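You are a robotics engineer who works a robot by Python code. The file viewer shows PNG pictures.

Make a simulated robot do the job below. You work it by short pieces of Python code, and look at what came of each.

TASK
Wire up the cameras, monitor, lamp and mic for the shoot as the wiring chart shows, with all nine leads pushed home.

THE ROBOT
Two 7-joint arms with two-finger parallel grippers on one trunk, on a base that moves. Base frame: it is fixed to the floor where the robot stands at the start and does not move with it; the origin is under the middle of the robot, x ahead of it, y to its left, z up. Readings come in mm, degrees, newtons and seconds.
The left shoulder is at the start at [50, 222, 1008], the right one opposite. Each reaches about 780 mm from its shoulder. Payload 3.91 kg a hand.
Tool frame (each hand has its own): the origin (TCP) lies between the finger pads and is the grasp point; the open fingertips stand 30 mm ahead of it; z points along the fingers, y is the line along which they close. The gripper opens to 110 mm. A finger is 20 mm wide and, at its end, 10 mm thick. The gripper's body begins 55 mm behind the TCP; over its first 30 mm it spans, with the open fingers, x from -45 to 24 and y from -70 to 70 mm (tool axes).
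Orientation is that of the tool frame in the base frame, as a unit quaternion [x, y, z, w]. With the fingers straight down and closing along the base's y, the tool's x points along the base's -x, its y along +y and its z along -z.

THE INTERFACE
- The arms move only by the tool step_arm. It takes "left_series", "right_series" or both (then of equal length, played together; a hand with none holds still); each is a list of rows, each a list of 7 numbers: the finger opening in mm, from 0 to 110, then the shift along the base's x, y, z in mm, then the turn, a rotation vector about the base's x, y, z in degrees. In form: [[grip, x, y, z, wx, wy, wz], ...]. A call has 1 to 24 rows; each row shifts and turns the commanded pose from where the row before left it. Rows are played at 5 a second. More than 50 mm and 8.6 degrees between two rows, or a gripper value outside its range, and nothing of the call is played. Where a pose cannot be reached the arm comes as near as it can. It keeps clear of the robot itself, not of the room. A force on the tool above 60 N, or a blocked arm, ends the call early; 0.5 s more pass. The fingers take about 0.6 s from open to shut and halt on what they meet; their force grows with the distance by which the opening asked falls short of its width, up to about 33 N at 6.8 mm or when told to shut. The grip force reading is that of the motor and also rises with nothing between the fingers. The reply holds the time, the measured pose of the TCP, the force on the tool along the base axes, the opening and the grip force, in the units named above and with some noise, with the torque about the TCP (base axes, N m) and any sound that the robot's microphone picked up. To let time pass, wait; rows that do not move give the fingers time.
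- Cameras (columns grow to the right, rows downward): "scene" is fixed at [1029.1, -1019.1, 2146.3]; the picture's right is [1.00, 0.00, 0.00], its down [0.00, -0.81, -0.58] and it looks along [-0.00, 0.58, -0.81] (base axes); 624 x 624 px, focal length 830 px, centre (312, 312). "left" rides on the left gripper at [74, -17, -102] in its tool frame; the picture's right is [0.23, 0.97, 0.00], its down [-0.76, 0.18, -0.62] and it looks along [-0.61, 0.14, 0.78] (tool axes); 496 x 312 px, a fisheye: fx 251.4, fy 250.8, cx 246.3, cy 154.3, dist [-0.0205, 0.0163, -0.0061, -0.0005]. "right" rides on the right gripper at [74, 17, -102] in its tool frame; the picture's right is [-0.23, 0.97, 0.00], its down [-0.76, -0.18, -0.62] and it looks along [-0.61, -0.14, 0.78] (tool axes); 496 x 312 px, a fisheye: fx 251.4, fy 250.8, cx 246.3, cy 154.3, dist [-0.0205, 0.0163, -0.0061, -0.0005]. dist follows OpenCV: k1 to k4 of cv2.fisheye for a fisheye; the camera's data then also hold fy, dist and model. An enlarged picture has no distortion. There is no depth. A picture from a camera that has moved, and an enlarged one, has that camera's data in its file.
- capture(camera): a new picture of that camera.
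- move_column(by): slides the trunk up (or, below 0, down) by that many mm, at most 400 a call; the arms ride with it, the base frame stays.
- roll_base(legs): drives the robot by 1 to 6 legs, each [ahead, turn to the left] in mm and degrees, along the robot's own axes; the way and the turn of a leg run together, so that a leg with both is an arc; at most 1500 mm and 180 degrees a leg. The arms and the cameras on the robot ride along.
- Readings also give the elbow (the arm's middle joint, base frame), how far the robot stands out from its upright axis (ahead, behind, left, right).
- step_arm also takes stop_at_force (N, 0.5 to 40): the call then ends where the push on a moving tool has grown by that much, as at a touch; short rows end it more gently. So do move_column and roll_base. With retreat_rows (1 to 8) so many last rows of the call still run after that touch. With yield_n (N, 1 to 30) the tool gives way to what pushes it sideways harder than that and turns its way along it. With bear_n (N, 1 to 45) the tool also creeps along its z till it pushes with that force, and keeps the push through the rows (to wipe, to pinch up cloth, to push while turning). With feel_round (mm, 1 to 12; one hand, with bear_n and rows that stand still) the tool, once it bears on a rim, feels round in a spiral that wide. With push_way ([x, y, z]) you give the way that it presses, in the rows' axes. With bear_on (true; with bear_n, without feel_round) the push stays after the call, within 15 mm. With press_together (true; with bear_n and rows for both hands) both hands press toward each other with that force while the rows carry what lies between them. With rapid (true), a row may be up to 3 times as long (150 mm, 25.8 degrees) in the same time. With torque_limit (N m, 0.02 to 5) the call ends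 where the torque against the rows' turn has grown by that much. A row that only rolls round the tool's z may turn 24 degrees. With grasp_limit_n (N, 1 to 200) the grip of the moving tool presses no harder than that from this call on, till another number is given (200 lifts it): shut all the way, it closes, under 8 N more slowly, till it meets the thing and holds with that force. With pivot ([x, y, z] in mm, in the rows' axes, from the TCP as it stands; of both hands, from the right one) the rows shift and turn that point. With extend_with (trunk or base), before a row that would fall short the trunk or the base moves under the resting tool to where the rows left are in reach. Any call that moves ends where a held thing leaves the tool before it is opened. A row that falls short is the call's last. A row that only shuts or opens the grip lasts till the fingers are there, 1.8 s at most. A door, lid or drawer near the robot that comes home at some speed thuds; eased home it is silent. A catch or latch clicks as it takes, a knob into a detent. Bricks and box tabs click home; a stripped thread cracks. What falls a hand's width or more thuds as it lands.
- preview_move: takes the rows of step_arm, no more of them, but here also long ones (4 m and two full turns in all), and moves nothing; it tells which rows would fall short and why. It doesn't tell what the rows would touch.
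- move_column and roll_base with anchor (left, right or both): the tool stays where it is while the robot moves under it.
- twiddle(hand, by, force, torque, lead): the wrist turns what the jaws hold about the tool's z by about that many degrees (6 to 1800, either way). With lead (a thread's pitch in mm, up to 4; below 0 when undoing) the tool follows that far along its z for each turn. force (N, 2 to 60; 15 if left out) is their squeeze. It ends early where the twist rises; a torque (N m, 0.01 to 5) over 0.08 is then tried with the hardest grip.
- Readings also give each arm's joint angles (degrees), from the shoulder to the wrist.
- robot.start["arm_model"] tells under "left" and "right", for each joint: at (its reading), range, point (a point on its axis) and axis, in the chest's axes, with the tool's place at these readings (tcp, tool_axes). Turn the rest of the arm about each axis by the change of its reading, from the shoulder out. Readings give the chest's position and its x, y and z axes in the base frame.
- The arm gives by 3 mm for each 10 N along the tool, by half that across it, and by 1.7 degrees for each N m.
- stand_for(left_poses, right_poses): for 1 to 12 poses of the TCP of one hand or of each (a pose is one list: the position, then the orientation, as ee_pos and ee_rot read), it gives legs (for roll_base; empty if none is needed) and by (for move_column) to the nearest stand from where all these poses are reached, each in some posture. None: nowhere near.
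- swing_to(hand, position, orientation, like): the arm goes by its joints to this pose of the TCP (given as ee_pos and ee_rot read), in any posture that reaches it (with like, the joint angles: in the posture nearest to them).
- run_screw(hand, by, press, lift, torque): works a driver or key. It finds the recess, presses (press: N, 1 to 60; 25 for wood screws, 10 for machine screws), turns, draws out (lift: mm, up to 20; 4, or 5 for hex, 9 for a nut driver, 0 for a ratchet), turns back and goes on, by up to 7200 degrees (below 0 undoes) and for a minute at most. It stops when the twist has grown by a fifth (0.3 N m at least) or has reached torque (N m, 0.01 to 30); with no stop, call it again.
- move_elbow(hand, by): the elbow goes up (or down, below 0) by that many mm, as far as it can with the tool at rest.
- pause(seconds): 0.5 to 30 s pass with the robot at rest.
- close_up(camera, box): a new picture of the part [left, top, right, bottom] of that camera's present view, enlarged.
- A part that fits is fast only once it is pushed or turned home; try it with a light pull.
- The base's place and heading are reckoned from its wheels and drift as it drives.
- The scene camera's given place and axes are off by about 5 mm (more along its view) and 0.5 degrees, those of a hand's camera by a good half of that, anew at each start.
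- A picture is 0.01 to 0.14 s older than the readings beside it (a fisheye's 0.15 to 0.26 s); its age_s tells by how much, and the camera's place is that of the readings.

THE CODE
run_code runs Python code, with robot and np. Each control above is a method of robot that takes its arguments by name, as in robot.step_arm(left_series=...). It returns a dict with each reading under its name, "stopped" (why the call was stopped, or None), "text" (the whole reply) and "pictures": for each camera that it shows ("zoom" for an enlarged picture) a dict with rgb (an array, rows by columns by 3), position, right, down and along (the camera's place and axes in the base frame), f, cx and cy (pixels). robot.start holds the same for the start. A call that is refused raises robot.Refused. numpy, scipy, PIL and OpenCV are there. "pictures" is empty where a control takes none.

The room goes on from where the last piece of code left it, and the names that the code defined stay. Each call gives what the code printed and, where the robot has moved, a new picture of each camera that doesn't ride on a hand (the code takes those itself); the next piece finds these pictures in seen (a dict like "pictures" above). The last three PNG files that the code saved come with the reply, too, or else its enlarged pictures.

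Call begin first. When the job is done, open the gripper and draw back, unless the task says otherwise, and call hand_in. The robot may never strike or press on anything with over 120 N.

Request:
begin()

```text
The code runs in /workdir/runs/start0.
clock: 0.0
left_ee_pos: [379.1, 140.1, 998.0]
left_ee_rot: [-0.002, 1.0, 0.0, 0.001]
left_contact_force: [-0.5, 0.2, -0.8]
left_moment: [-0.02, 0.02, 0.05]
left_finger_gap: 109.7
left_grip_force: 0.0
left_joint angles: [106.5, 38.4, -74.8, 106.2, -69.3, 110.0, -106.6]
left_elbow: [283.9, 388.4, 1082.9]
right_ee_pos: [385.6, -120.3, 1003.2]
right_ee_rot: [0.0, 1.0, 0.001, 0.001]
right_contact_force: [-0.8, -0.4, 0.5]
right_moment: [0.02, 0.04, 0.0]
right_finger_gap: 110.2
right_grip_force: 0.0
right_joint angles: [101.0, 32.4, -67.3, 102.8, -73.2, 115.2, -103.8]
right_elbow: [304.7, -365.8, 1064.2]
trunk travel left (down, up): [-250.0, 232.0]
robot x, y, heading: [-0.9, -0.7, -0.1]
stands out: [430.0, 293.0, 457.0, 434.0]
chest position: [0.2, 0.1, 1007.8]
chest axes: [[1.0, 0.0, 0.0], [0.0, 1.0, 0.0], [0.0, 0.0, 1.0]]
at 0 s; pictures: scene
```

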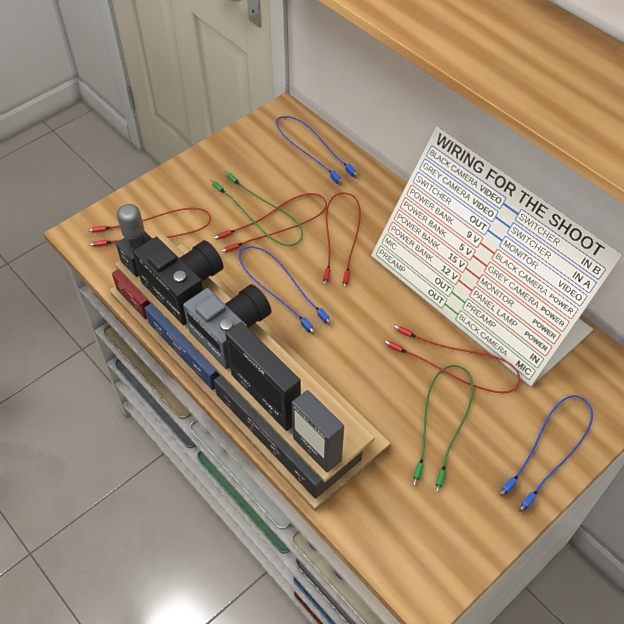

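```python
print(robot.start.keys())
print({k:v for k,v in robot.start.items() if k not in('pictures','text')})
for c,p in robot.start['pictures'].items():
    print(c,{k:v for k,v in p.items() if k!='rgb'})
from PIL import Image
r=robot.close_up(camera='scene',box=[360,115,624,390]); Image.fromarray(r['pictures']['zoom']['rgb']).save('a.png'); print(r['pictures']['zoom']['rgb'].shape, r['text'])
r=robot.close_up(camera='scene',box=[80,190,400,510]); Image.fromarray(r['pictures']['zoom']['rgb']).save('b.png')
a=robot.capture(camera='left'); b=robot.capture(camera='right')
Image.fromarray(np.vstack([a['pictures']['left']['rgb'],b['pictures']['right']['rgb']])).save('c.png')
print({k:v for k,v in a['pictures']['left'].items() if k!='rgb'})
```

```text
dict_keys(['stopped', 'text', 'clock', 'left_ee_pos', 'left_ee_rot', 'left_contact_force', 'left_moment', 'left_finger_gap', 'left_grip_force', 'left_joint angles', 'left_elbow', 'right_ee_pos', 'right_ee_rot', 'right_contact_force', 'right_moment', 'right_finger_gap', 'right_grip_force', 'right_joint angles', 'right_elbow', 'trunk travel left (down, up)', 'robot x, y, heading', 'stands out', 'chest position', 'chest axes', 'pictures', 'arm_model'])
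{'stopped': None, 'clock': 0.0, 'left_ee_pos': [379.1, 140.1, 998.0], 'left_ee_rot': [-0.002, 1.0, 0.0, 0.001], 'left_contact_force': [-0.5, 0.2, -0.8], 'left_moment': [-0.02, 0.02, 0.05], 'left_finger_gap': 109.7, 'left_grip_force': 0.0, 'left_joint angles': [106.5, 38.4, -74.8, 106.2, -69.3, 110.0, -106.6], 'left_elbow': [283.9, 388.4, 1082.9], 'right_ee_pos': [385.6, -120.3, 1003.2], 'right_ee_rot': [0.0, 1.0, 0.001, 0.001], 'right_contact_force': [-0.8, -0.4, 0.5], 'right_moment': [0.02, 0.04, 0.0], 'right_finger_gap': 110.2, 'right_grip_force': 0.0, 'right_joint angles': [101.0, 32.4, -67.3, 102.8, -73.2, 115.2, -103.8], 'right_elbow': [304.7, -365.8, 1064.2], 'trunk travel left (down, up)': [-250.0, 232.0], 'robot x, y, heading': [-0.9, -0.7, -0.1], 'stands out': [430.0, 293.0, 457.0, 434.0], 'chest position': [0.2, 0.1, 1007.8], 'chest axes': [[1.0, 0.0, 0.0], [0.0, 1.0, 0.0], [0.0, 0.0, 1.0]], 'arm_model': {'left': {'at': [106.51, 38.36, -74.8, 106.24, -69.34, 110.03, -106.6], 'range': [[-66.0, 170.0], [-23.0, 147.0], [-147.0, 147.0], [2.0, 144.0], [-164.0, 164.0], [-115.0, 115.0], [-172.0, 172.0]], 'point': [[50.0, 157.8, 0.0], [50.0, 222.2, 0.0], [117.1, 277.7, 19.9], [283.7, 391.8, 74.8], [325.8, 316.5, 113.0], [378.6, 140.3, 180.0], [378.6, 140.3, 125.0]], 'axis': [[0.0, -1.0, 0.0], [-0.2843, 0.0, 0.9588], [-0.7517, -0.6206, -0.2229], [0.4303, -0.2055, -0.879], [-0.2695, 0.9001, -0.3424], [0.9579, 0.287, 0.0005], [-0.0004, -0.0002, 1.0]], 'slides': [False, False, False, False, False, False, False], 'tcp': [378.6, 140.3, -10.0], 'tool_axes': [[-1.0, -0.0014, -0.0004], [-0.0014, 1.0, 0.0002], [0.0004, 0.0002, -1.0]]}, 'right': {'at': [101.0, 32.36, -67.3, 102.85, -73.15, 115.16, -103.83], 'range': [[-66.0, 170.0], [-23.0, 147.0], [-147.0, 147.0], [2.0, 144.0],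 [-164.0, 164.0], [-115.0, 115.0], [-172.0, 172.0]], 'point': [[50.0, -157.8, 0.0], [50.0, -222.2, 0.0], [124.0, -270.0, 14.4], [305.0, -365.9, 57.4], [342.9, -291.9, 101.9], [385.3, -119.8, 185.2], [385.3, -119.8, 130.2]], 'axis': [[0.0, -1.0, 0.0], [0.1908, 0.0, -0.9816], [0.8292, -0.5353, 0.1611], [-0.3788, -0.326, 0.8662], [0.2164, 0.8788, 0.4253], [-0.971, 0.2391, 0.0], [0.0, 0.0001, -1.0]], 'slides': [False, False, False, False, False, False, False], 'tcp': [385.3, -119.8, -4.8], 'tool_axes': [[-1.0, 0.0001, 0.0], [0.0001, 1.0, 0.0001], [0.0, 0.0001, -1.0]]}}}
scene {'position': array([ 1029.1, -1019.1,  2146.3]), 'right': array([1.    , 0.0022, 0.    ]), 'down': array([ 0.0018, -0.8134, -0.5817]), 'along': array([-0.0013,  0.5817, -0.8134]), 'f': 830.2, 'cx': 312.0, 'cy': 312.0, 'age_s': 0.042}
right {'position': array([ 310.2, -101.9, 1105.8]), 'right': array([2.277e-01, 9.737e-01, 3.000e-04]), 'down': array([ 0.7611, -0.1782,  0.6237]), 'along': array([ 0.6074, -0.1418, -0.7817]), 'f': 251.4, 'cx': 246.3, 'cy': 154.3, 'fy': 250.8, 'dist': array([-0.0205,  0.0163, -0.0061, -0.0005]), 'model': 'fisheye', 'age_s': 0.26}
left {'position': array([ 305.9,  122.8, 1099.6]), 'right': array([-0.2294,  0.9733,  0.0021]), 'down': array([0.7608, 0.1779, 0.6241]), 'along': array([ 0.6071,  0.1448, -0.7814]), 'f': 251.4, 'cx': 246.3, 'cy': 154.3, 'fy': 250.8, 'dist': array([-0.0205,  0.0163, -0.0061, -0.0005]), 'model': 'fisheye', 'age_s': 0.252}
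(624, 624, 3) 2.27 times; it has an f, cx and cy of its own
{'position': array([ 305.9,  122.8, 1099.6]), 'right': array([-0.2294,  0.9733,  0.0021]), 'down': array([0.7608, 0.1779, 0.6241]), 'along': array([ 0.6071,  0.1448, -0.7814]), 'f': 251.4, 'cx': 246.3, 'cy': 154.3, 'fy': 250.8, 'dist': array([-0.0205,  0.0163, -0.0061, -0.0005]), 'model': 'fisheye', 'age_s': 0.252}
at 0 s; pictures: a.png, b.png, c.png
```

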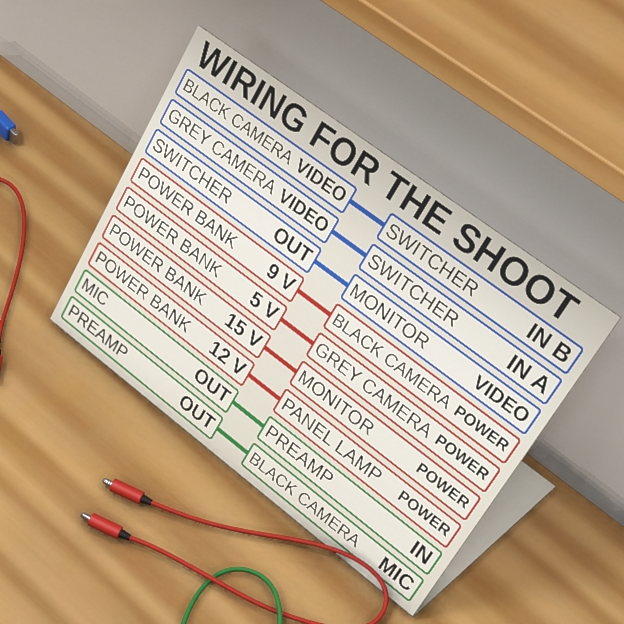

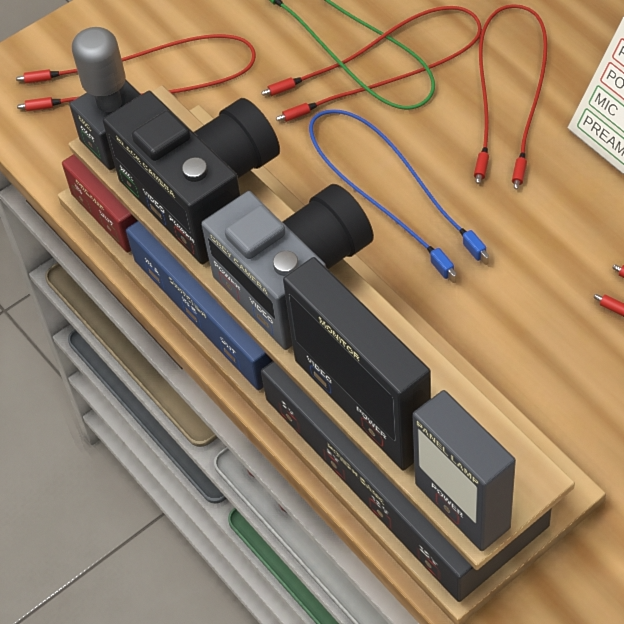

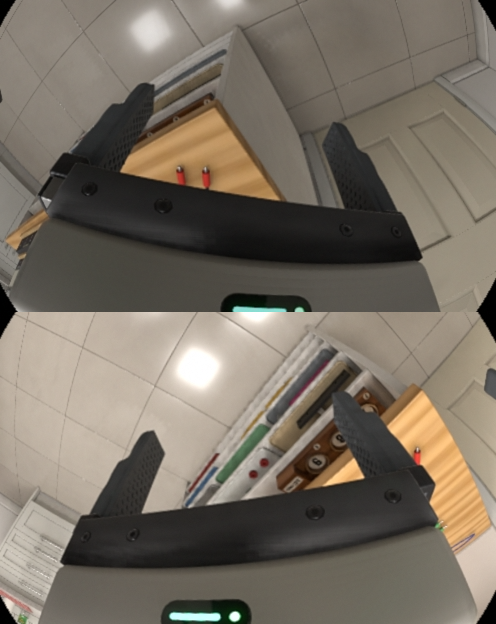

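```python
import cv2, time
from scipy.spatial.transform import Rotation as R
np.set_printoptions(precision=1,suppress=True,linewidth=150)
def ray(p,u,v):
    if p.get('model')=='fisheye':
        K=np.array([[p['f'],0,p['cx']],[0,p['fy'],p['cy']],[0,0,1.]])
        xd=(u-p['cx'])/p['f']; yd=(v-p['cy'])/p['fy']; td=np.hypot(xd,yd); k=p['dist']; t=td
        for _ in range(20): t=td/(1+k[0]*t**2+k[1]*t**4+k[2]*t**6+k[3]*t**8)
        s=np.sin(t)/td if td>1e-9 else 1
        d=xd*s*np.array(p['right'])+yd*s*np.array(p['down'])+np.cos(t)*np.array(p['along'])
    else:
        d=(u-p['cx'])/p['f']*np.array(p['right'])+(v-p['cy'])/p.get('fy',p['f'])*np.array(p['down'])+np.array(p['along'])
    return np.array(p['position'],float),d/np.linalg.norm(d)
def proj(p,X):
    d=np.array(X,float)-p['position']; x=d@p['right']; y=d@p['down']; z=d@p['along']
    if p.get('model')=='fisheye':
        r=np.hypot(x,y); t=np.arctan2(r,z); k=p['dist']; td=t*(1+k[0]*t**2+k[1]*t**4+k[2]*t**6+k[3]*t**8)
        return np.array([p['cx']+p['f']*td*x/r,p['cy']+p['fy']*td*y/r])
    return np.array([p['cx']+p['f']*x/z,p['cy']+p.get('fy',p['f'])*y/z])
def onz(p,u,v,z):
    o,d=ray(p,u,v); return o+d*(z-o[2])/d[2]
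def tri(rays):
    A=np.zeros((3,3)); b=np.zeros(3)
    for o,d in rays:
        M=np.eye(3)-np.outer(d,d); A+=M; b+=M@o
    X=np.linalg.solve(A,b)
    return X,np.array([np.linalg.norm(np.cross(X-o,d)) for o,d in rays])
S=robot.start['pictures']['scene']; L=a['pictures']['left']; Rr=b['pictures']['right']
print(tri([ray(S,45,233),ray(L,216,100),ray(Rr,414,385-312)]))
print(tri([ray(S,92,229),ray(L,206,169)]),tri([ray(S,91,244),ray(L,180,168)]))
for z in (750,800,850):
    print(z,[onz(S,u,v,z) for u,v in [(45,233),(287,94),(436,624),(455,624),(624,445),(316,507),(389,446)]])
print(robot.start['text'])
```

```text
(array([456.8, 123. , 809.2]), array([15.8,  5.7, 10.4]))
(array([562.2, 127.2, 830. ]), array([7.2, 7.2])) (array([567.1,  87.4, 831. ]), array([5.6, 5.6]))
750 [array([434. , 193.6, 750. ]), array([961.7, 661.6, 750. ]), array([1230.3, -645.2,  750. ]), array([1261.3, -645.1,  750. ]), array([1606.4, -322.6,  750. ]), array([1034.9, -444.9,  750. ]), array([1170.3, -325.6,  750. ])]
800 [array([455.3, 150.2, 800. ]), array([964.1, 601.4, 800. ]), array([1223.1, -658.6,  800. ]), array([1253. , -658.5,  800. ]), array([1585.7, -347.5,  800. ]), array([1034.7, -465.5,  800. ]), array([1165.2, -350.4,  800. ])]
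850 [array([476.6, 106.8, 850. ]), array([966.5, 541.2, 850. ]), array([1215.9, -672. ,  850. ]), array([1244.7, -671.9,  850. ]), array([1565. , -372.5,  850. ]), array([1034.5, -486.1,  850. ]), array([1160.2, -375.3,  850. ])]
clock: 0.0
left_ee_pos: [379.1, 140.1, 998.0]
left_ee_rot: [-0.002, 1.0, 0.0, 0.001]
left_contact_force: [-0.5, 0.2, -0.8]
left_moment: [-0.02, 0.02, 0.05]
left_finger_gap: 109.7
left_grip_force: 0.0
left_joint angles: [106.5, 38.4, -74.8, 106.2, -69.3, 110.0, -106.6]
left_elbow: [283.9, 388.4, 1082.9]
right_ee_pos: [385.6, -120.3, 1003.2]
right_ee_rot: [0.0, 1.0, 0.001, 0.001]
right_contact_force: [-0.8, -0.4, 0.5]
right_moment: [0.02, 0.04, 0.0]
right_finger_gap: 110.2
right_grip_force: 0.0
right_joint angles: [101.0, 32.4, -67.3, 102.8, -73.2, 115.2, -103.8]
right_elbow: [304.7, -365.8, 1064.2]
trunk travel left (down, up): [-250.0, 232.0]
robot x, y, heading: [-0.9, -0.7, -0.1]
stands out: [430.0, 293.0, 457.0, 434.0]
chest position: [0.2, 0.1, 1007.8]
chest axes: [[1.0, 0.0, 0.0], [0.0, 1.0, 0.0], [0.0, 0.0, 1.0]]
at 0 s; pictures: none, as the robot has not moved
```

```python
def zoom(cam,box,name=None):
    r=robot.close_up(camera=cam,box=[int(x) for x in box]); p=r['pictures']['zoom']
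    if name: Image.fromarray(p['rgb']).save(name)
    return p
Z1=zoom('scene',[70,100,370,400],'a.png')
Z2=zoom('scene',[370,300,610,540],'b.png')
Z3=zoom('scene',[100,225,230,395],'c.png')
for z in (825,):
    for u,v in [(45,233),(287,94),(436,624),(455,624),(624,445),(316,507),(389,446),(112,290)]: print(onz(S,u,v,z))
```

```text
[466.  128.5 825. ]
[965.3 571.3 825. ]
[1219.5 -665.3  825. ]
[1248.8 -665.2  825. ]
[1575.4 -360.   825. ]
[1034.6 -475.8  825. ]
[1162.7 -362.9  825. ]
[628.  -21.1 825. ]
at 0 s; pictures: a.png, b.png, c.png
```

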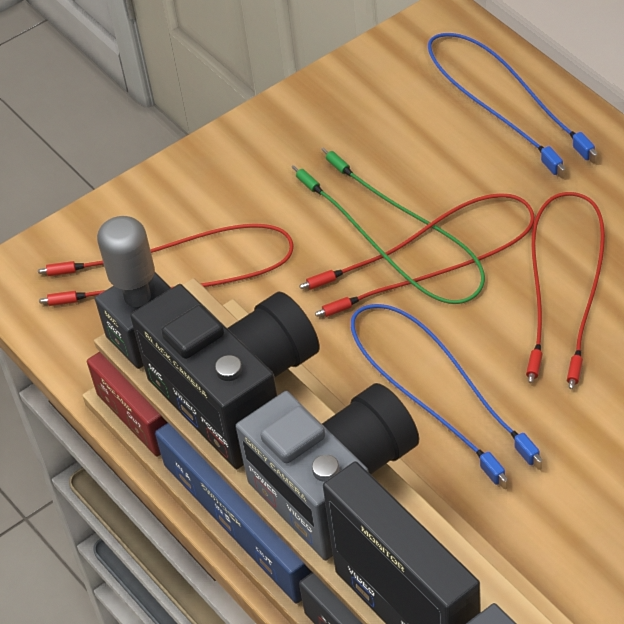

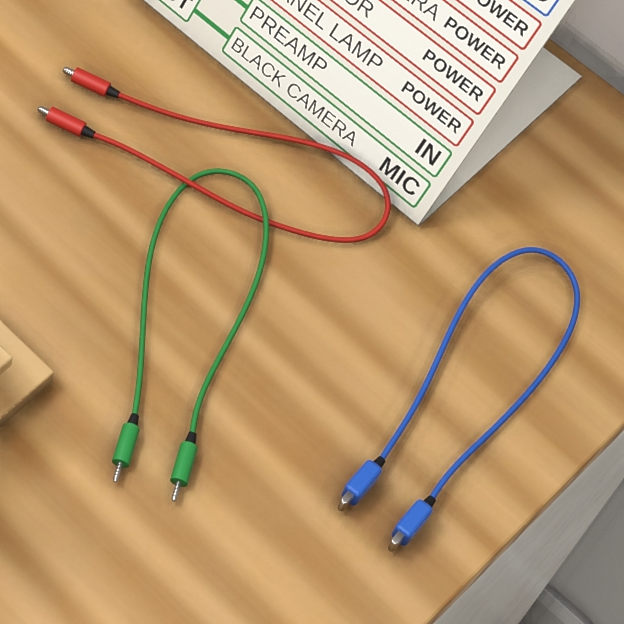

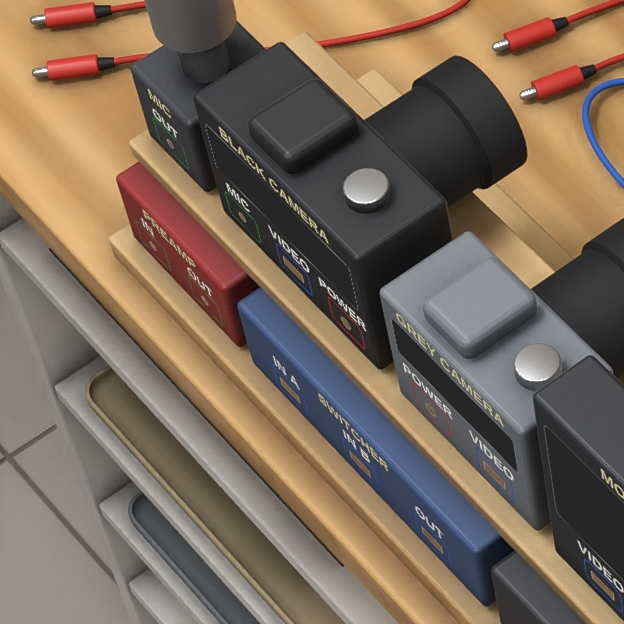

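```python
r=robot.move_column(by=120); print(r['stopped'],r['left_ee_pos'])
r=robot.roll_base(legs=[[0,-58],[770,0],[0,101.5]]); print(r['text'])
def both(name='c.png'):
    a=robot.capture(camera='left')['pictures']['left']; b=robot.capture(camera='right')['pictures']['right']
    Image.fromarray(np.vstack([a['rgb'][::-1,::-1],b['rgb'][::-1,::-1]])).save(name); return a,b
L,Rr=both()
```

```text
None [378.7, 141.2, 1117.0]
clock: 12.9
left_ee_pos: [588.6, -291.2, 1117.9]
left_ee_rot: [-0.372, 0.928, 0.0, 0.0]
left_contact_force: [0.7, -0.6, -0.6]
left_moment: [-0.01, 0.03, 0.01]
left_finger_gap: 109.7
left_grip_force: 0.0
left_joint angles: [106.9, 38.3, -74.9, 106.0, -69.0, 110.1, -106.7]
left_elbow: [349.5, -174.2, 1202.2]
right_ee_pos: [773.2, -474.0, 1123.4]
right_ee_rot: [-0.371, 0.929, 0.0, 0.0]
right_contact_force: [-0.5, 0.1, 0.2]
right_moment: [-0.01, -0.02, 0.04]
right_finger_gap: 110.2
right_grip_force: 0.2
right_joint angles: [101.2, 32.2, -67.1, 102.6, -73.0, 115.5, -103.8]
right_elbow: [881.6, -710.4, 1183.8]
trunk travel left (down, up): [-368.0, 115.0]
robot x, y, heading: [413.8, -652.4, 43.4]
stands out: [430.0, 293.0, 457.0, 433.0]
chest position: [412.9, -654.0, 1126.2]
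chest axes: [[0.7238, 0.69, 0.0], [-0.69, 0.7238, -0.0001], [-0.0001, 0.0001, 1.0]]
at 13 s; pictures: scene, c.png
```

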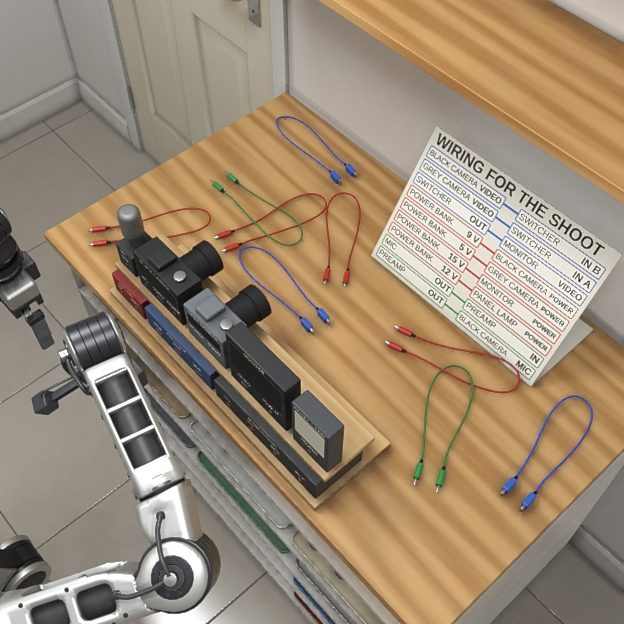

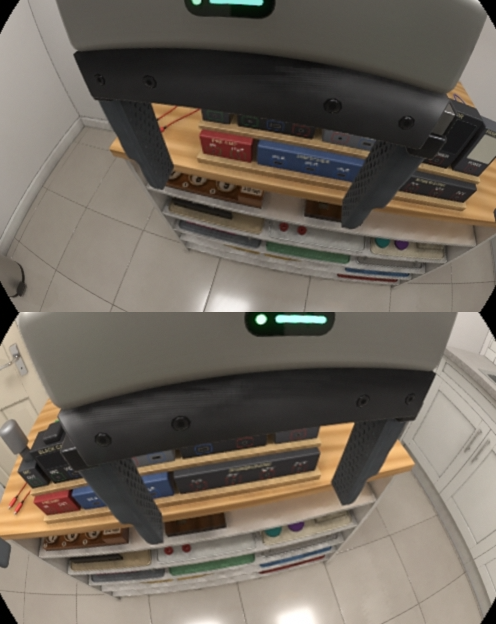

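```python
TH=np.radians(43.5)
RT=R.from_rotvec([0,0,TH]).as_matrix()
OT=RT@np.array([426.5,-760,0])
def toB(p): return RT@np.array(p,float)+OT
def toT(p): return RT.T@(np.array(p,float)-OT)
def camT(p):
    q=dict(p); q['position']=toT(p['position'])
    for k in('right','down','along'): q[k]=RT.T@np.array(p[k])
    return q
R0=np.array([[-1,0,0],[0,1,0],[0,0,-1.]])
def ori(yaw=0,tilt=0,flip=False,roll=0):
    # tool in T frame: fingers tilted from straight down toward direction yaw
    M=R.from_rotvec([0,0,np.radians(yaw)]).as_matrix()@R.from_rotvec([np.radians(roll),0,0]).as_matrix()@R.from_rotvec([0,-np.radians(tilt),0]).as_matrix()@R0
    if flip: M=M@np.diag([-1,-1,1.])
    return M
last=r
def upd(r):
    global last
    if 'left_ee_pos' in r: last=r
    return r
def pose(h,r=None):
    r=r or last
    return toT(r[h+'_ee_pos']), RT.T@R.from_quat(r[h+'_ee_rot']).as_matrix()
def force(h,r=None):
    r=r or last
    return RT.T@np.array(r[h+'_contact_force'])
G={'left':110,'right':110}
def rows_between(p0,M0,p1,M1,g,step=40,astep=8,n=None):
    d=RT@(np.array(p1,float)-p0); w=RT@R.from_matrix(M1@M0.T).as_rotvec(degrees=True)
    if n is None: n=int(max(1,np.ceil(np.linalg.norm(d)/step),np.ceil(np.linalg.norm(w)/astep)))
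    return [[float(g)]+[float(x) for x in d/n]+[float(x) for x in w/n] for _ in range(n)]
def st(h):
    p,M=pose(h); z=M[:,2]; y=M[:,1]
    print(h,'p',p,'z',np.round(z,3).tolist(),'y',np.round(y,3).tolist(),'F',force(h),'gap',last[h+'_finger_gap'],'gf',last[h+'_grip_force'],'q',last[h+'_joint angles'],'stop',last['stopped'])
def play(h,rows,**kw):
    for i in range(0,len(rows),24):
        r=upd(robot.step_arm(**{h+'_series':rows[i:i+24]},**kw))
        if r['stopped']: print('STOPPED',r['stopped']); break
    return r
def move(h,p=None,M=None,g=None,step=40,astep=8,hold=0,**kw):
    p0,M0=pose(h)
    if g is not None: G[h]=g
    rows=rows_between(p0,M0,p0 if p is None else p,M0 if M is None else M,G[h],step,astep)+[[float(G[h]),0,0,0,0,0,0]]*hold
    return play(h,rows,**kw)
def prev(h,p,M):
    p0,M0=pose(h)
    rows=rows_between(p0,M0,p,M,G[h],step=60,astep=15)
    return robot.preview_move(**{h+'_series':rows})
def quatB(M): return [float(x) for x in R.from_matrix(RT@M).as_quat()]
st('left'); st('right')
print(toT([413.8,-652.4,0]))
print(prev('left',[-90,170,960],ori(0,30))['text'])
print(prev('right',[-90,-130,960],ori(0,30))['text'])
Zg=zoom('scene',[0,200,150,430],'a.png')
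```

```text
left p [-200.   143.6 1117.9] z [0.0, 0.0, -1.0] y [-0.003, 1.0, 0.0] F [ 0.1 -0.9 -0.6] gap 109.7 gf 0.0 q [106.9, 38.3, -74.9, 106.0, -69.0, 110.1, -106.7] stop None
right p [-191.9 -116.1 1123.4] z [0.0, 0.0, -1.0] y [-0.001, 1.0, 0.0] F [-0.3  0.4  0.2] gap 110.2 gf 0.2 q [101.2, 32.2, -67.1, 102.6, -73.0, 115.5, -103.8] stop None
[-575.4    1.9    0. ]
every row is in reach
every row is in reach
at 13 s; pictures: scene, a.png
```

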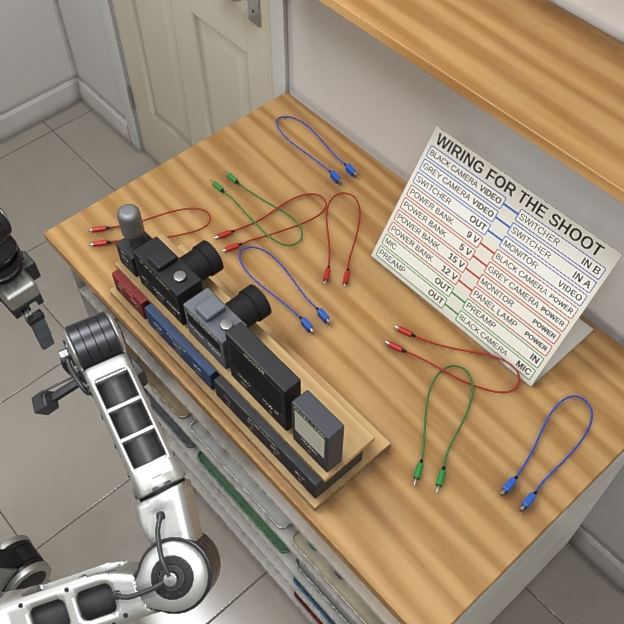

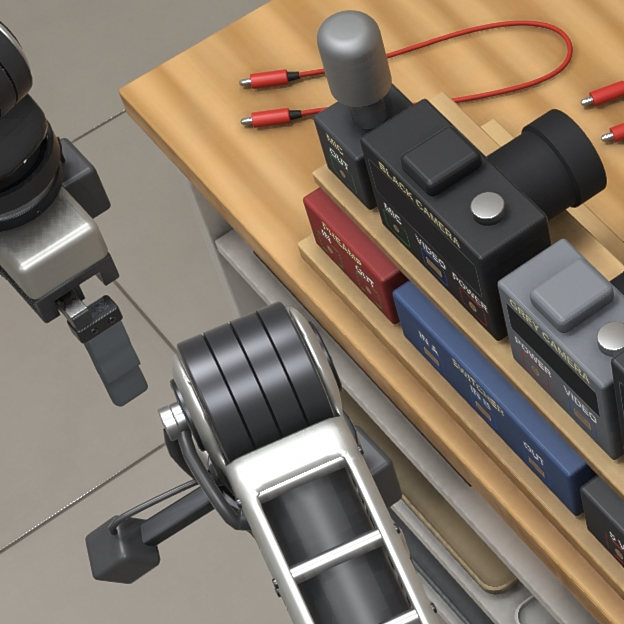

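```python
r=upd(robot.move_column(by=-40))
move('left',[-110,200,980],ori(0,30)); st('left')
move('right',[-110,-160,980],ori(0,30)); st('right')
def cap(c): return camT(robot.capture(camera=c)['pictures'][c])
def zm(cam,box): return camT(robot.close_up(camera=cam,box=[int(round(x)) for x in box])['pictures']['zoom'])
def show(ps,name,rot=False,vert=True,scale=1):
    ims=[(p['rgb'] if isinstance(p,dict) else p) for p in ps]
    if rot: ims=[i[::-1,::-1] for i in ims]
    ax=1 if vert else 0
    m=max(i.shape[ax] for i in ims)
    ims=[np.pad(i,((0,0),(0,m-i.shape[1]),(0,0)) if vert else ((0,m-i.shape[0]),(0,0),(0,0))) for i in ims]
    im=np.ascontiguousarray(np.vstack(ims) if vert else np.hstack(ims))
    if scale!=1: im=cv2.resize(im,None,fx=scale,fy=scale,interpolation=cv2.INTER_CUBIC)
    Image.fromarray(im).save(name)
L=cap('left');Rr=cap('right')
show([L,Rr],'a.png',rot=True,scale=2)
```

```text
left p [-109.3  200.5  978. ] z [0.504, 0.002, -0.864] y [0.003, 1.0, 0.004] F [-0.   0.3 -0.1] gap 109.7 gf 0.0 q [96.8, 54.1, -86.1, 119.6, -109.4, 83.6, -114.2] stop None
right p [-109.8 -159.4  981.7] z [0.501, 0.0, -0.866] y [-0.002, 1.0, -0.001] F [-0.3  0.3 -0.5] gap 110.2 gf 0.0 q [94.3, 47.1, -82.9, 118.7, -111.0, 87.9, -109.2] stop None
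at 16 s; pictures: scene, a.png
```

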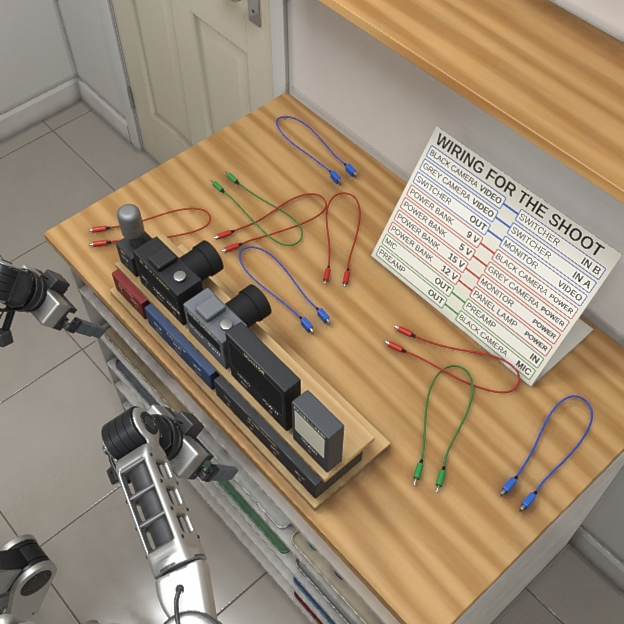

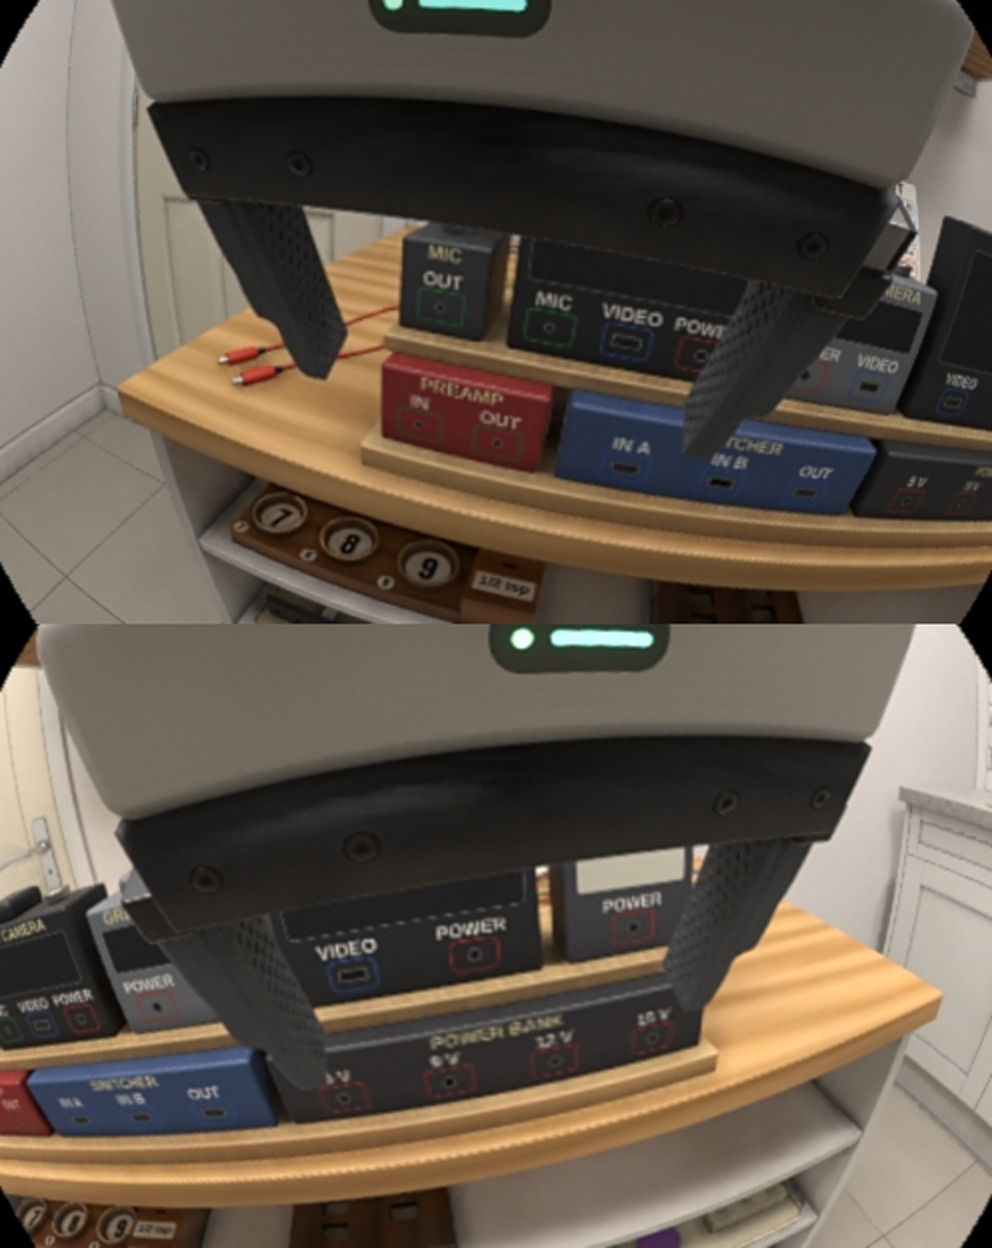

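```python
def uv(U,V): return 495.25-U/2,311.25-V/2
for n,l_,r_ in [('INB',(721,483),(141,493)),('bvid',(627,342),(43,400)),('mvid',(953,402),(353,349)),('5V',(907,501),(344,474)),('gpow',(805,375),(157,382)),('INA',(627,467),(82,495))]:
    print(n,tri([ray(L,*uv(*l_)),ray(Rr,*uv(*r_))]))
def projN(p,X):
    d=np.asarray(X,float)-p['position']; x=d@p['right']; y=d@p['down']; z=d@p['along']
    if p.get('model')=='fisheye':
        r=np.hypot(x,y)+1e-9; t=np.arctan2(r,z); k=p['dist']; td=t*(1+k[0]*t**2+k[1]*t**4+k[2]*t**6+k[3]*t**8)
        return p['cx']+p['f']*td*x/r,p['cy']+p['fy']*td*y/r
    return p['cx']+p['f']*x/z,p['cy']+p.get('fy',p['f'])*y/z
def ortho(p,c,ex,ey,w,h,s):
    # plane through c; image right = ex, image down = ey; w,h in mm; s px/mm
    U,V=np.meshgrid((np.arange(int(w*s))-(int(w*s)-1)/2)/s,(np.arange(int(h*s))-(int(h*s)-1)/2)/s)
    X=np.array(c,float)+U[...,None]*np.array(ex,float)+V[...,None]*np.array(ey,float)
    u,v=projN(p,X)
    return cv2.remap(p['rgb'],u.astype(np.float32),v.astype(np.float32),cv2.INTER_CUBIC)
def at(cam,X,half,ref=None):
    ref=ref or cap(cam); u,v=proj(ref,X); H,W=ref['rgb'].shape[:2]
    u=np.clip(u,half,W-half); v=np.clip(v,half,H-half)
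    return zm(cam,[u-half,v-half,u+half,v+half])
z1=zm('left',[140,60,300,220]); z2=zm('right',[150,50,330,230])
print({k:v for k,v in z1.items() if k!='rgb'},z1['rgb'].shape)
show([z1,z2],'a.png',rot=True,vert=False)
```

```text
INB (array([ 13. ,  72.6, 854.2]), array([2., 2.]))
bvid (array([ 39.8, 147.8, 921.7]), array([1.3, 1.3]))
mvid (array([ 32.3, -98.3, 922.8]), array([1., 1.]))
5V (array([  7.8, -77. , 855.6]), array([1.6, 1.6]))
gpow (array([ 36.1,  34.1, 922.1]), array([1.1, 1.1]))
INA (array([ 15. , 132.5, 854.3]), array([1.8, 1.8]))
{'position': array([-223.8,  183.6, 1030. ]), 'right': array([-0.2,  1. , -0.1]), 'down': array([0.3, 0.2, 0.9]), 'along': array([ 0.9,  0.1, -0.4]), 'f': 696.6, 'cx': 334.5, 'cy': 295.7, 'age_s': 0.254} (496, 496, 3)
at 16 s; pictures: a.png
```

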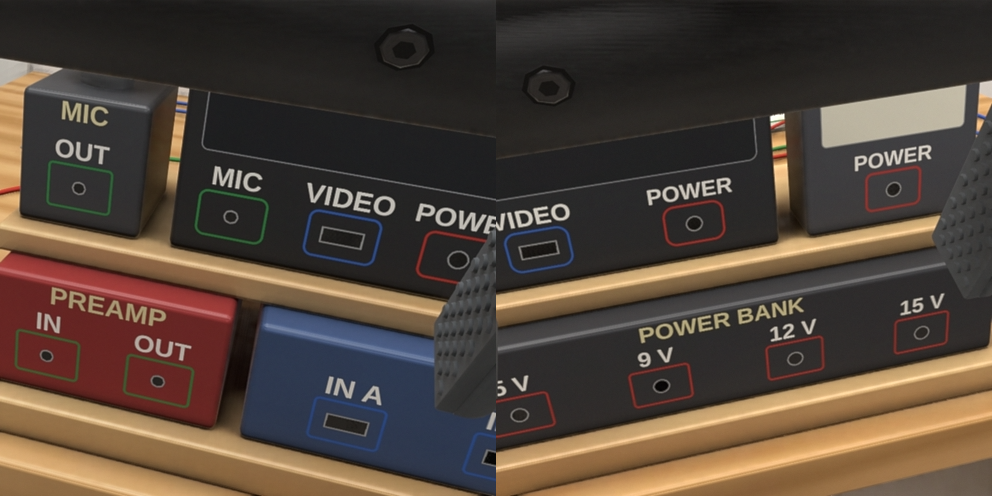

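```python
def mosaic(tiles,c,ex,ey,w,h,s):
    out=None
    for p in tiles:
        im=ortho(p,c,ex,ey,w,h,s)
        q=dict(p); q['rgb']=np.full(p['rgb'].shape,255,np.uint8); m=ortho(q,c,ex,ey,w,h,s)[...,0]>=255
        m=cv2.erode(m.astype(np.uint8),np.ones((3,3),np.uint8))>0
        if out is None: out=np.zeros_like(im)
        out[m]=im[m]
    return out
def topmap(name='a.png',z=828,s=1.2):
    tiles=[zm('scene',[x,y,x+312,y+312]) for x in (0,156,312) for y in (0,156,312)]
    c=[290,-20,z]; w,h=1200,800
    im=mosaic(tiles,c,[0,-1,0],[-1,0,0],w,h,s).copy()
    for l in range(-600,600,100):
        u=int((c[1]-l)*s+w*s/2); cv2.line(im,(u,0),(u,12),(0,0,0),1); cv2.putText(im,str(l),(u-15,25),0,0.45,(0,0,0),1)
        for a_ in range(-100,700,100):
            v=int((c[0]-a_)*s+h*s/2); cv2.drawMarker(im,(u,v),(0,0,0),cv2.MARKER_CROSS,7,1)
    for a_ in range(-100,700,100):
        v=int((c[0]-a_)*s+h*s/2); cv2.putText(im,str(a_),(2,v+4),0,0.45,(0,0,0),1)
    Image.fromarray(im).save(name); return tiles
T0=topmap()
```

```text
at 16 s; pictures: a.png
```

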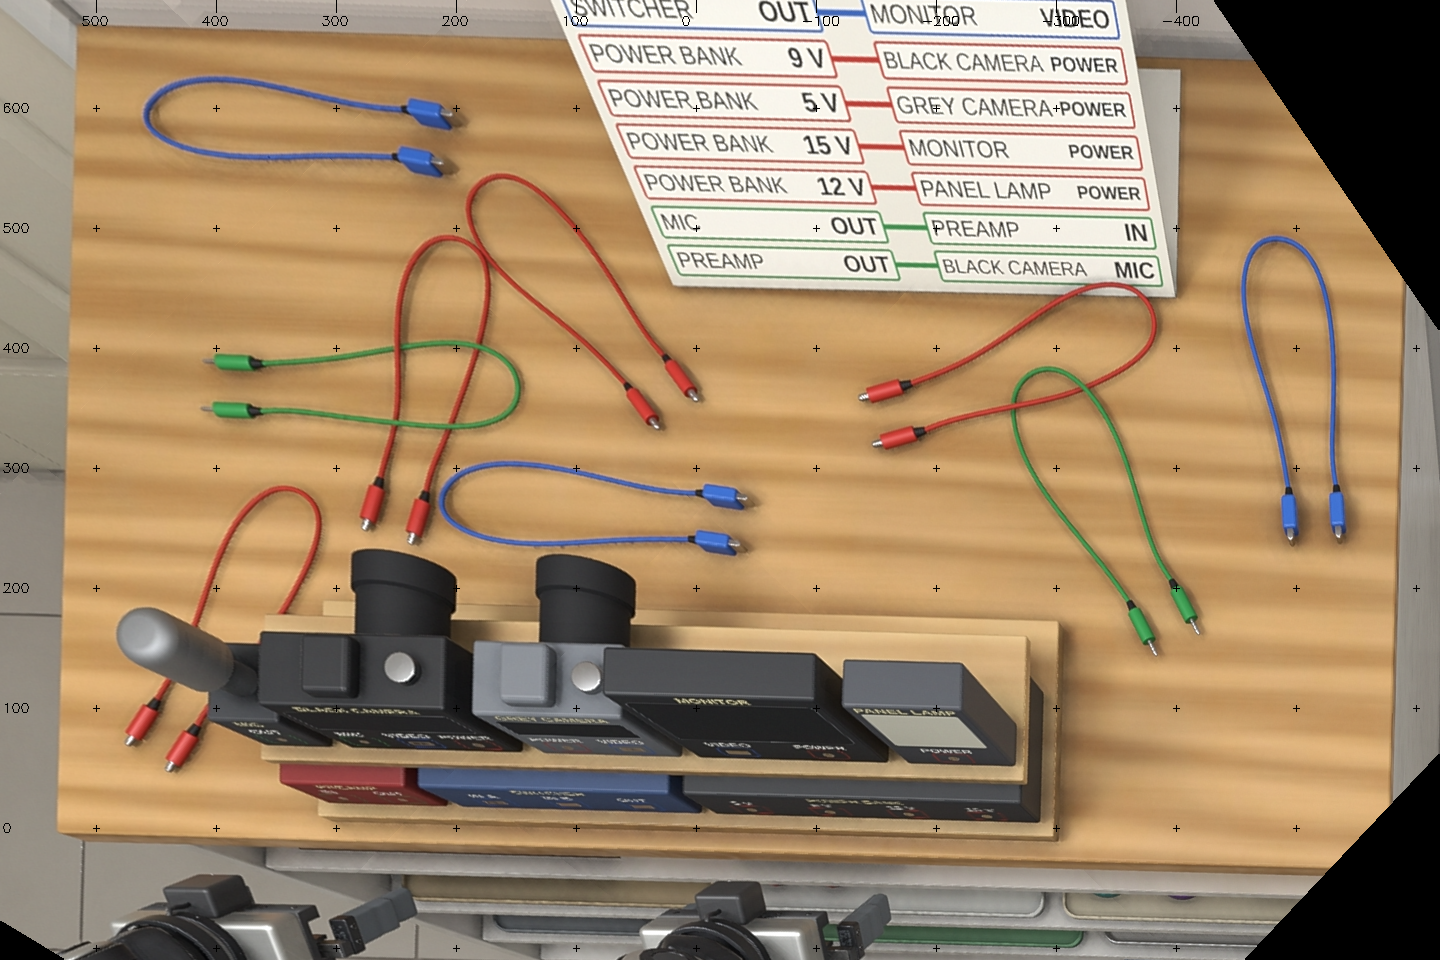

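```python
ST=camT(S)
print('room corner',onz(ST,80,95,0),'left wall',onz(ST,0,131,0),'door foot',onz(ST,143,157,0))
SK={'pIN':(18,262,854,'g'),'pOUT':(17,212,854,'g'),'INA':(15,132,854,'b'),'INB':(13,72,854,'b'),'sOUT':(11,12,855,'b'),
'5V':(8,-77,855,'r'),'9V':(6,-140,855,'r'),'12V':(4,-205,855,'r'),'15V':(2,-270,855,'r'),
'micOUT':(43,262,922,'g'),'bMIC':(41,195,922,'g'),'bVID':(40,148,922,'b'),'bPOW':(38,102,922,'r'),'gPOW':(36,34,922,'r'),'gVID':(34,-22,922,'b'),'mVID':(32,-98,922,'b'),'mPOW':(30,-168,922,'r'),'lPOW':(27,-272,922,'r')}
KIND={k:v[3] for k,v in SK.items()}; SP={k:np.array(v[:3],float) for k,v in SK.items()}
def label(im,t):
    im=im.copy(); cv2.putText(im,t,(2,12),0,0.45,(255,255,0),1); return im
def grid(ims,nc):
    ims=list(ims)
    while len(ims)%nc: ims.append(np.zeros_like(ims[0]))
    return np.vstack([np.hstack(ims[i:i+nc]) for i in range(0,len(ims),nc)])
ims=[]
for k,X in SP.items():
    c='left' if X[1]>0 else 'right'
    z=at(c,X,42,L if c=='left' else Rr)
    im=ortho(z,X,[0,-1,0],[0,0,-1],44,36,5); cv2.drawMarker(im,(110,90),(255,255,0),cv2.MARKER_CROSS,8,1)
    ims.append(label(im,k))
show([grid(ims,5)],'a.png')
```

```text
room corner [ 729.5 1809.     0. ] left wall [ 394. 1844.    0.] door foot [ 702. 1362.    0.]
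at 16 s; pictures: a.png
```

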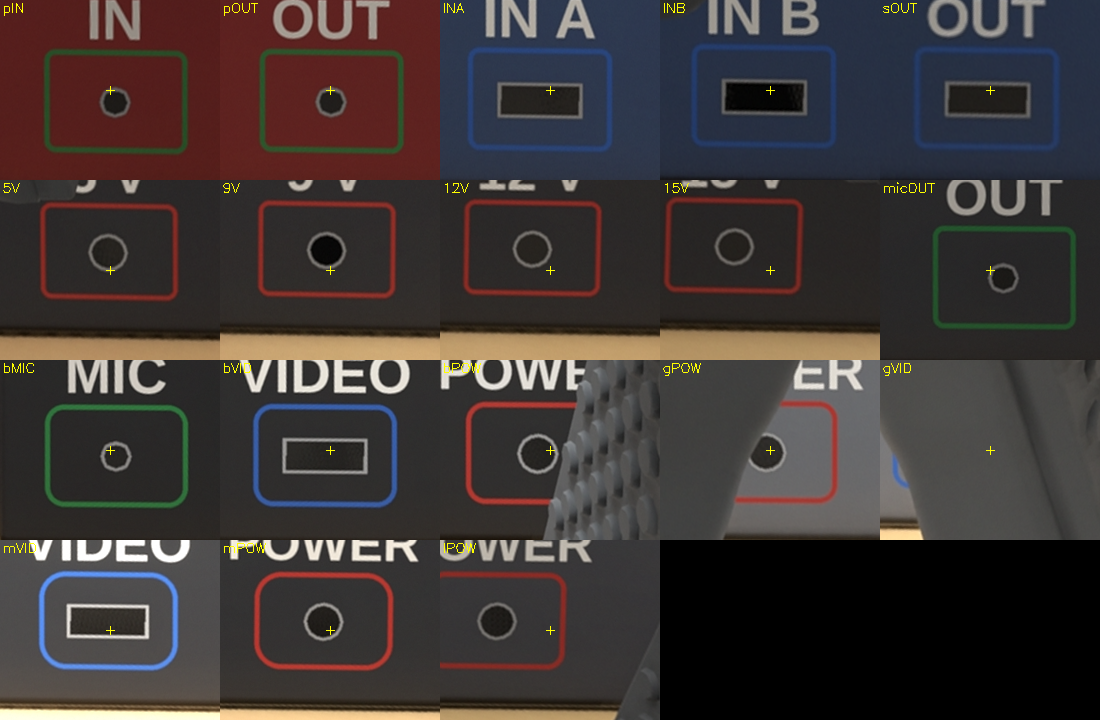

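```python
def tmpl(kind,s):
    ss=4; w,h=(23,13) if kind=='b' else (13,13)
    W,H=int(w*s)|1,int(h*s)|1
    U,V=np.meshgrid((np.arange(W*ss)-(W*ss-1)/2)/s/ss,(np.arange(H*ss)-(H*ss-1)/2)/s/ss)
    if kind=='b': d=np.maximum(np.abs(U)-8.3,np.abs(V)-3.25)
    else: d=np.hypot(U,V)-(2.8 if kind=='g' else 3.62)
    t=np.exp(-(d/0.45)**2)
    return cv2.resize(t.astype(np.float32),(W,H),interpolation=cv2.INTER_AREA)
def find_sock(z,X,kind,rng=12,s=6):
    t=tmpl(kind,s); w=t.shape[1]/s+2*rng; h=t.shape[0]/s+2*rng
    im=ortho(z,X,[0,-1,0],[0,0,-1],w,h,s); g=im.min(2).astype(np.float32)
    g=cv2.morphologyEx(cv2.GaussianBlur(g,(0,0),0.8),cv2.MORPH_TOPHAT,cv2.getStructuringElement(cv2.MORPH_ELLIPSE,(11,11)))
    m=cv2.matchTemplate(g,t,cv2.TM_CCOEFF_NORMED); _,sc,_,(x,y)=cv2.minMaxLoc(m)
    dx=dy=0
    if 0<x<m.shape[1]-1 and 0<y<m.shape[0]-1:
        dx=0.5*(m[y,x-1]-m[y,x+1])/(m[y,x-1]-2*m[y,x]+m[y,x+1]); dy=0.5*(m[y-1,x]-m[y+1,x])/(m[y-1,x]-2*m[y,x]+m[y+1,x])
    else: sc=0
    u=(x+dx+(t.shape[1]-1)/2-(g.shape[1]-1)/2)/s; v=(y+dy+(t.shape[0]-1)/2-(g.shape[0]-1)/2)/s
    return np.array(X)+np.array([0,-u,-v]),sc,im
def camR(p): return np.array([p['right'],p['down'],p['along']]).T
OBS=[]; VIEWS=[]
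def observe(c,keys=None,maxd=380):
    ref=cap(c); vi=len(VIEWS); VIEWS.append((c,ref['position'],camR(ref))); out=[]
    for k in keys or SP:
        X=SP[k]; u,v=proj(ref,X); d=X-ref['position']
        if not(30<u<466 and 25<v<200) or np.linalg.norm(d)>maxd or d[0]/np.linalg.norm(d)<0.55: continue
        z=at(c,X,42,ref); Y,sc,_=find_sock(z,X,KIND[k])
        if sc>0.72:
            dd=Y-z['position']; OBS.append((vi,k,camR(ref).T@dd/np.linalg.norm(dd))); out.append((k,round(sc,2)))
    return out
t0=time.time()
print(observe('left')); print(observe('right')); print(time.time()-t0)
for pl,pr in [(([-70,240,920],ori(0,35)),([-70,-60,920],ori(0,35))),(([-70,100,930],ori(0,40)),([-70,-230,930],ori(0,40))),(([-80,150,990],ori(-20,15)),([-80,-120,990],ori(20,15)))]:
    print(prev('left',*pl)['text'],prev('right',*pr)['text'])
```

```text
[('pIN', 0.93), ('pOUT', 0.92), ('INA', 0.95), ('INB', 0.95), ('sOUT', 0.96), ('micOUT', 0.93), ('bMIC', 0.92), ('bVID', 0.95), ('bPOW', 0.96), ('gPOW', 0.83), ('gVID', 0.92)]
[('INB', 0.77), ('sOUT', 0.75), ('5V', 0.89), ('9V', 0.89), ('12V', 0.87), ('15V', 0.86), ('bPOW', 0.96), ('gPOW', 0.93), ('mVID', 0.76), ('mPOW', 0.93), ('lPOW', 0.91)]
39.14335250854492
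every row is in reach every row is in reach
every row is in reach every row is in reach
every row is in reach every row is in reach
at 16 s; pictures: scene, 075_zoom.png, 076_zoom.png, 077_zoom.png
```

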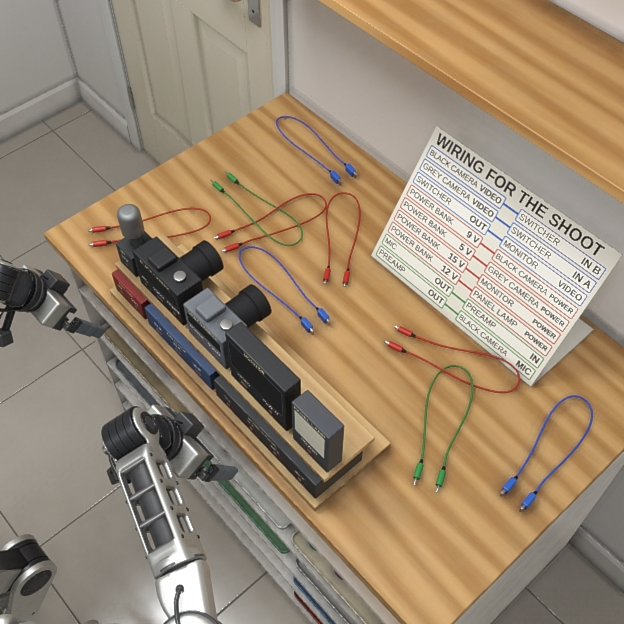

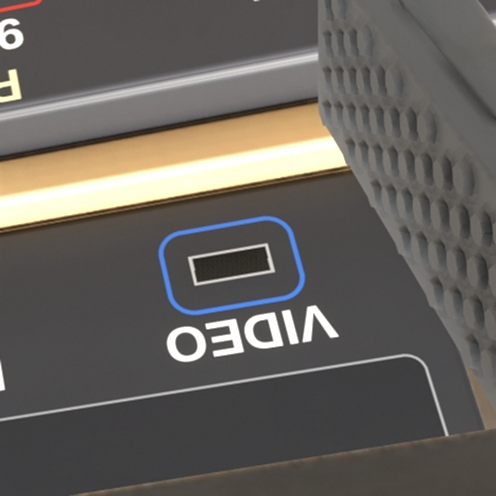

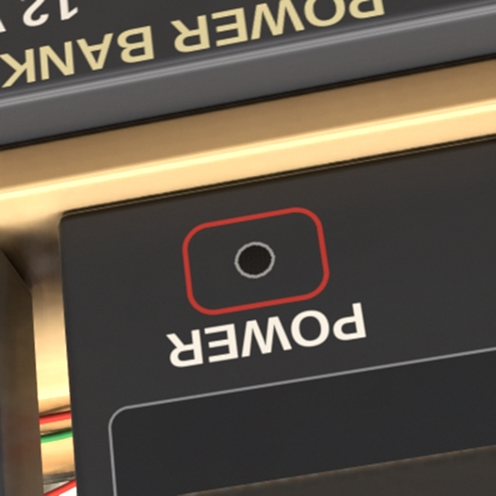

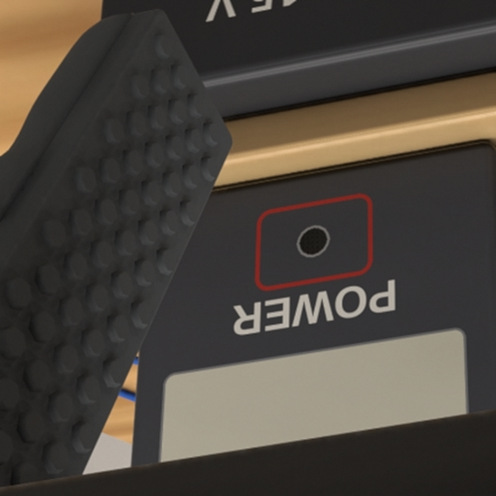

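```python
def move2(pl=None,Ml=None,pr=None,Mr=None,step=40,astep=8,**kw):
    p0,M0=pose('left'); q0,N0=pose('right')
    pl=p0 if pl is None else pl; Ml=M0 if Ml is None else Ml; pr=q0 if pr is None else pr; Mr=N0 if Mr is None else Mr
    n=max(len(rows_between(p0,M0,pl,Ml,0,step,astep)),len(rows_between(q0,N0,pr,Mr,0,step,astep)))
    a_=rows_between(p0,M0,pl,Ml,G['left'],n=n); b_=rows_between(q0,N0,pr,Mr,G['right'],n=n)
    for i in range(0,n,24):
        r=upd(robot.step_arm(left_series=a_[i:i+24],right_series=b_[i:i+24],**kw))
        if r['stopped']: print('STOPPED',r['stopped']); break
    return r
def wait(s=0.5): return upd(robot.pause(seconds=s))
t0=time.time()
for pl,pr in [(([-70,240,920],ori(0,35)),([-70,-60,920],ori(0,35))),(([-70,100,930],ori(0,40)),([-70,-230,930],ori(0,40))),(([-80,150,990],ori(-20,15)),([-80,-120,990],ori(20,15)))]:
    move2(*pl,*pr); wait(); st('left'); st('right')
    print(observe('left',maxd=300)); print(observe('right',maxd=300)); print(time.time()-t0)
show([cap('left'),cap('right')],'a.png',rot=True)
```

```text
left p [-70.8 239.9 920.8] z [0.57, 0.002, -0.822] y [-0.003, 1.0, 0.0] F [-0.4  0.3 -0.1] gap 109.7 gf 0.0 q [88.4, 58.4, -90.0, 114.7, -121.4, 70.9, -118.2] stop None
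right p [-70.3 -61.3 917.5] z [0.571, 0.004, -0.821] y [0.0, 1.0, 0.005] F [-0.1  0.1  0.6] gap 110.2 gf 0.2 q [87.5, 27.5, -89.5, 106.2, -126.6, 83.5, -99.0] stop None
[('pIN', 0.94), ('pOUT', 0.95), ('INA', 0.9), ('INB', 0.96), ('micOUT', 0.93), ('bMIC', 0.93), ('bVID', 0.78), ('gPOW', 0.89)]
[('INA', 0.95), ('INB', 0.96), ('5V', 0.95), ('9V', 0.97), ('12V', 0.98), ('bPOW', 0.97)]
34.21325612068176
left p [-69.7  99.5 930.5] z [0.643, 0.001, -0.766] y [-0.001, 1.0, -0.0] F [0.3 0.8 0. ] gap 109.7 gf 0.1 q [88.0, 34.6, -89.9, 112.6, -131.3, 82.1, -99.1] stop None
right p [ -70.3 -228.3  933.1] z [0.643, -0.004, -0.766] y [-0.002, 1.0, -0.007] F [ 0.5  0.5 -0.8] gap 110.2 gf 0.0 q [87.4, 58.9, -88.7, 117.9, -127.4, 70.9, -114.8] stop None
[('pIN', 0.93), ('pOUT', 0.93), ('INA', 0.93), ('INB', 0.95), ('sOUT', 0.94), ('5V', 0.98), ('bMIC', 0.93), ('bVID', 0.94), ('bPOW', 0.97), ('gPOW', 0.85), ('mVID', 0.95)]
[('5V', 0.97), ('9V', 0.96), ('12V', 0.96), ('15V', 0.96), ('mPOW', 0.97), ('lPOW', 0.95)]
68.79431056976318
left p [-78.8 150.  989.4] z [0.24, -0.091, -0.966] y [0.344, 0.939, -0.003] F [ 0.1 -0.1  0.5] gap 109.7 gf 0.0 q [96.3, 39.6, -82.2, 97.6, -92.7, 89.2, -142.1] stop None
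right p [ -80.1 -119.2  988.8] z [0.247, 0.086, -0.965] y [-0.341, 0.94, -0.003] F [ 0.3  0.2 -0.3] gap 110.2 gf 0.1 q [97.0, 35.6, -83.2, 96.9, -93.1, 88.8, -138.5] stop None
[('pOUT', 0.94), ('INA', 0.96), ('bMIC', 0.93), ('bVID', 0.95), ('bPOW', 0.98), ('gPOW', 0.88)]
[('5V', 0.97), ('9V', 0.96), ('12V', 0.98), ('gVID', 0.87), ('mVID', 0.93), ('mPOW', 0.98), ('lPOW', 0.96)]
94.45260858535767
at 22 s; pictures: scene, a.png
```

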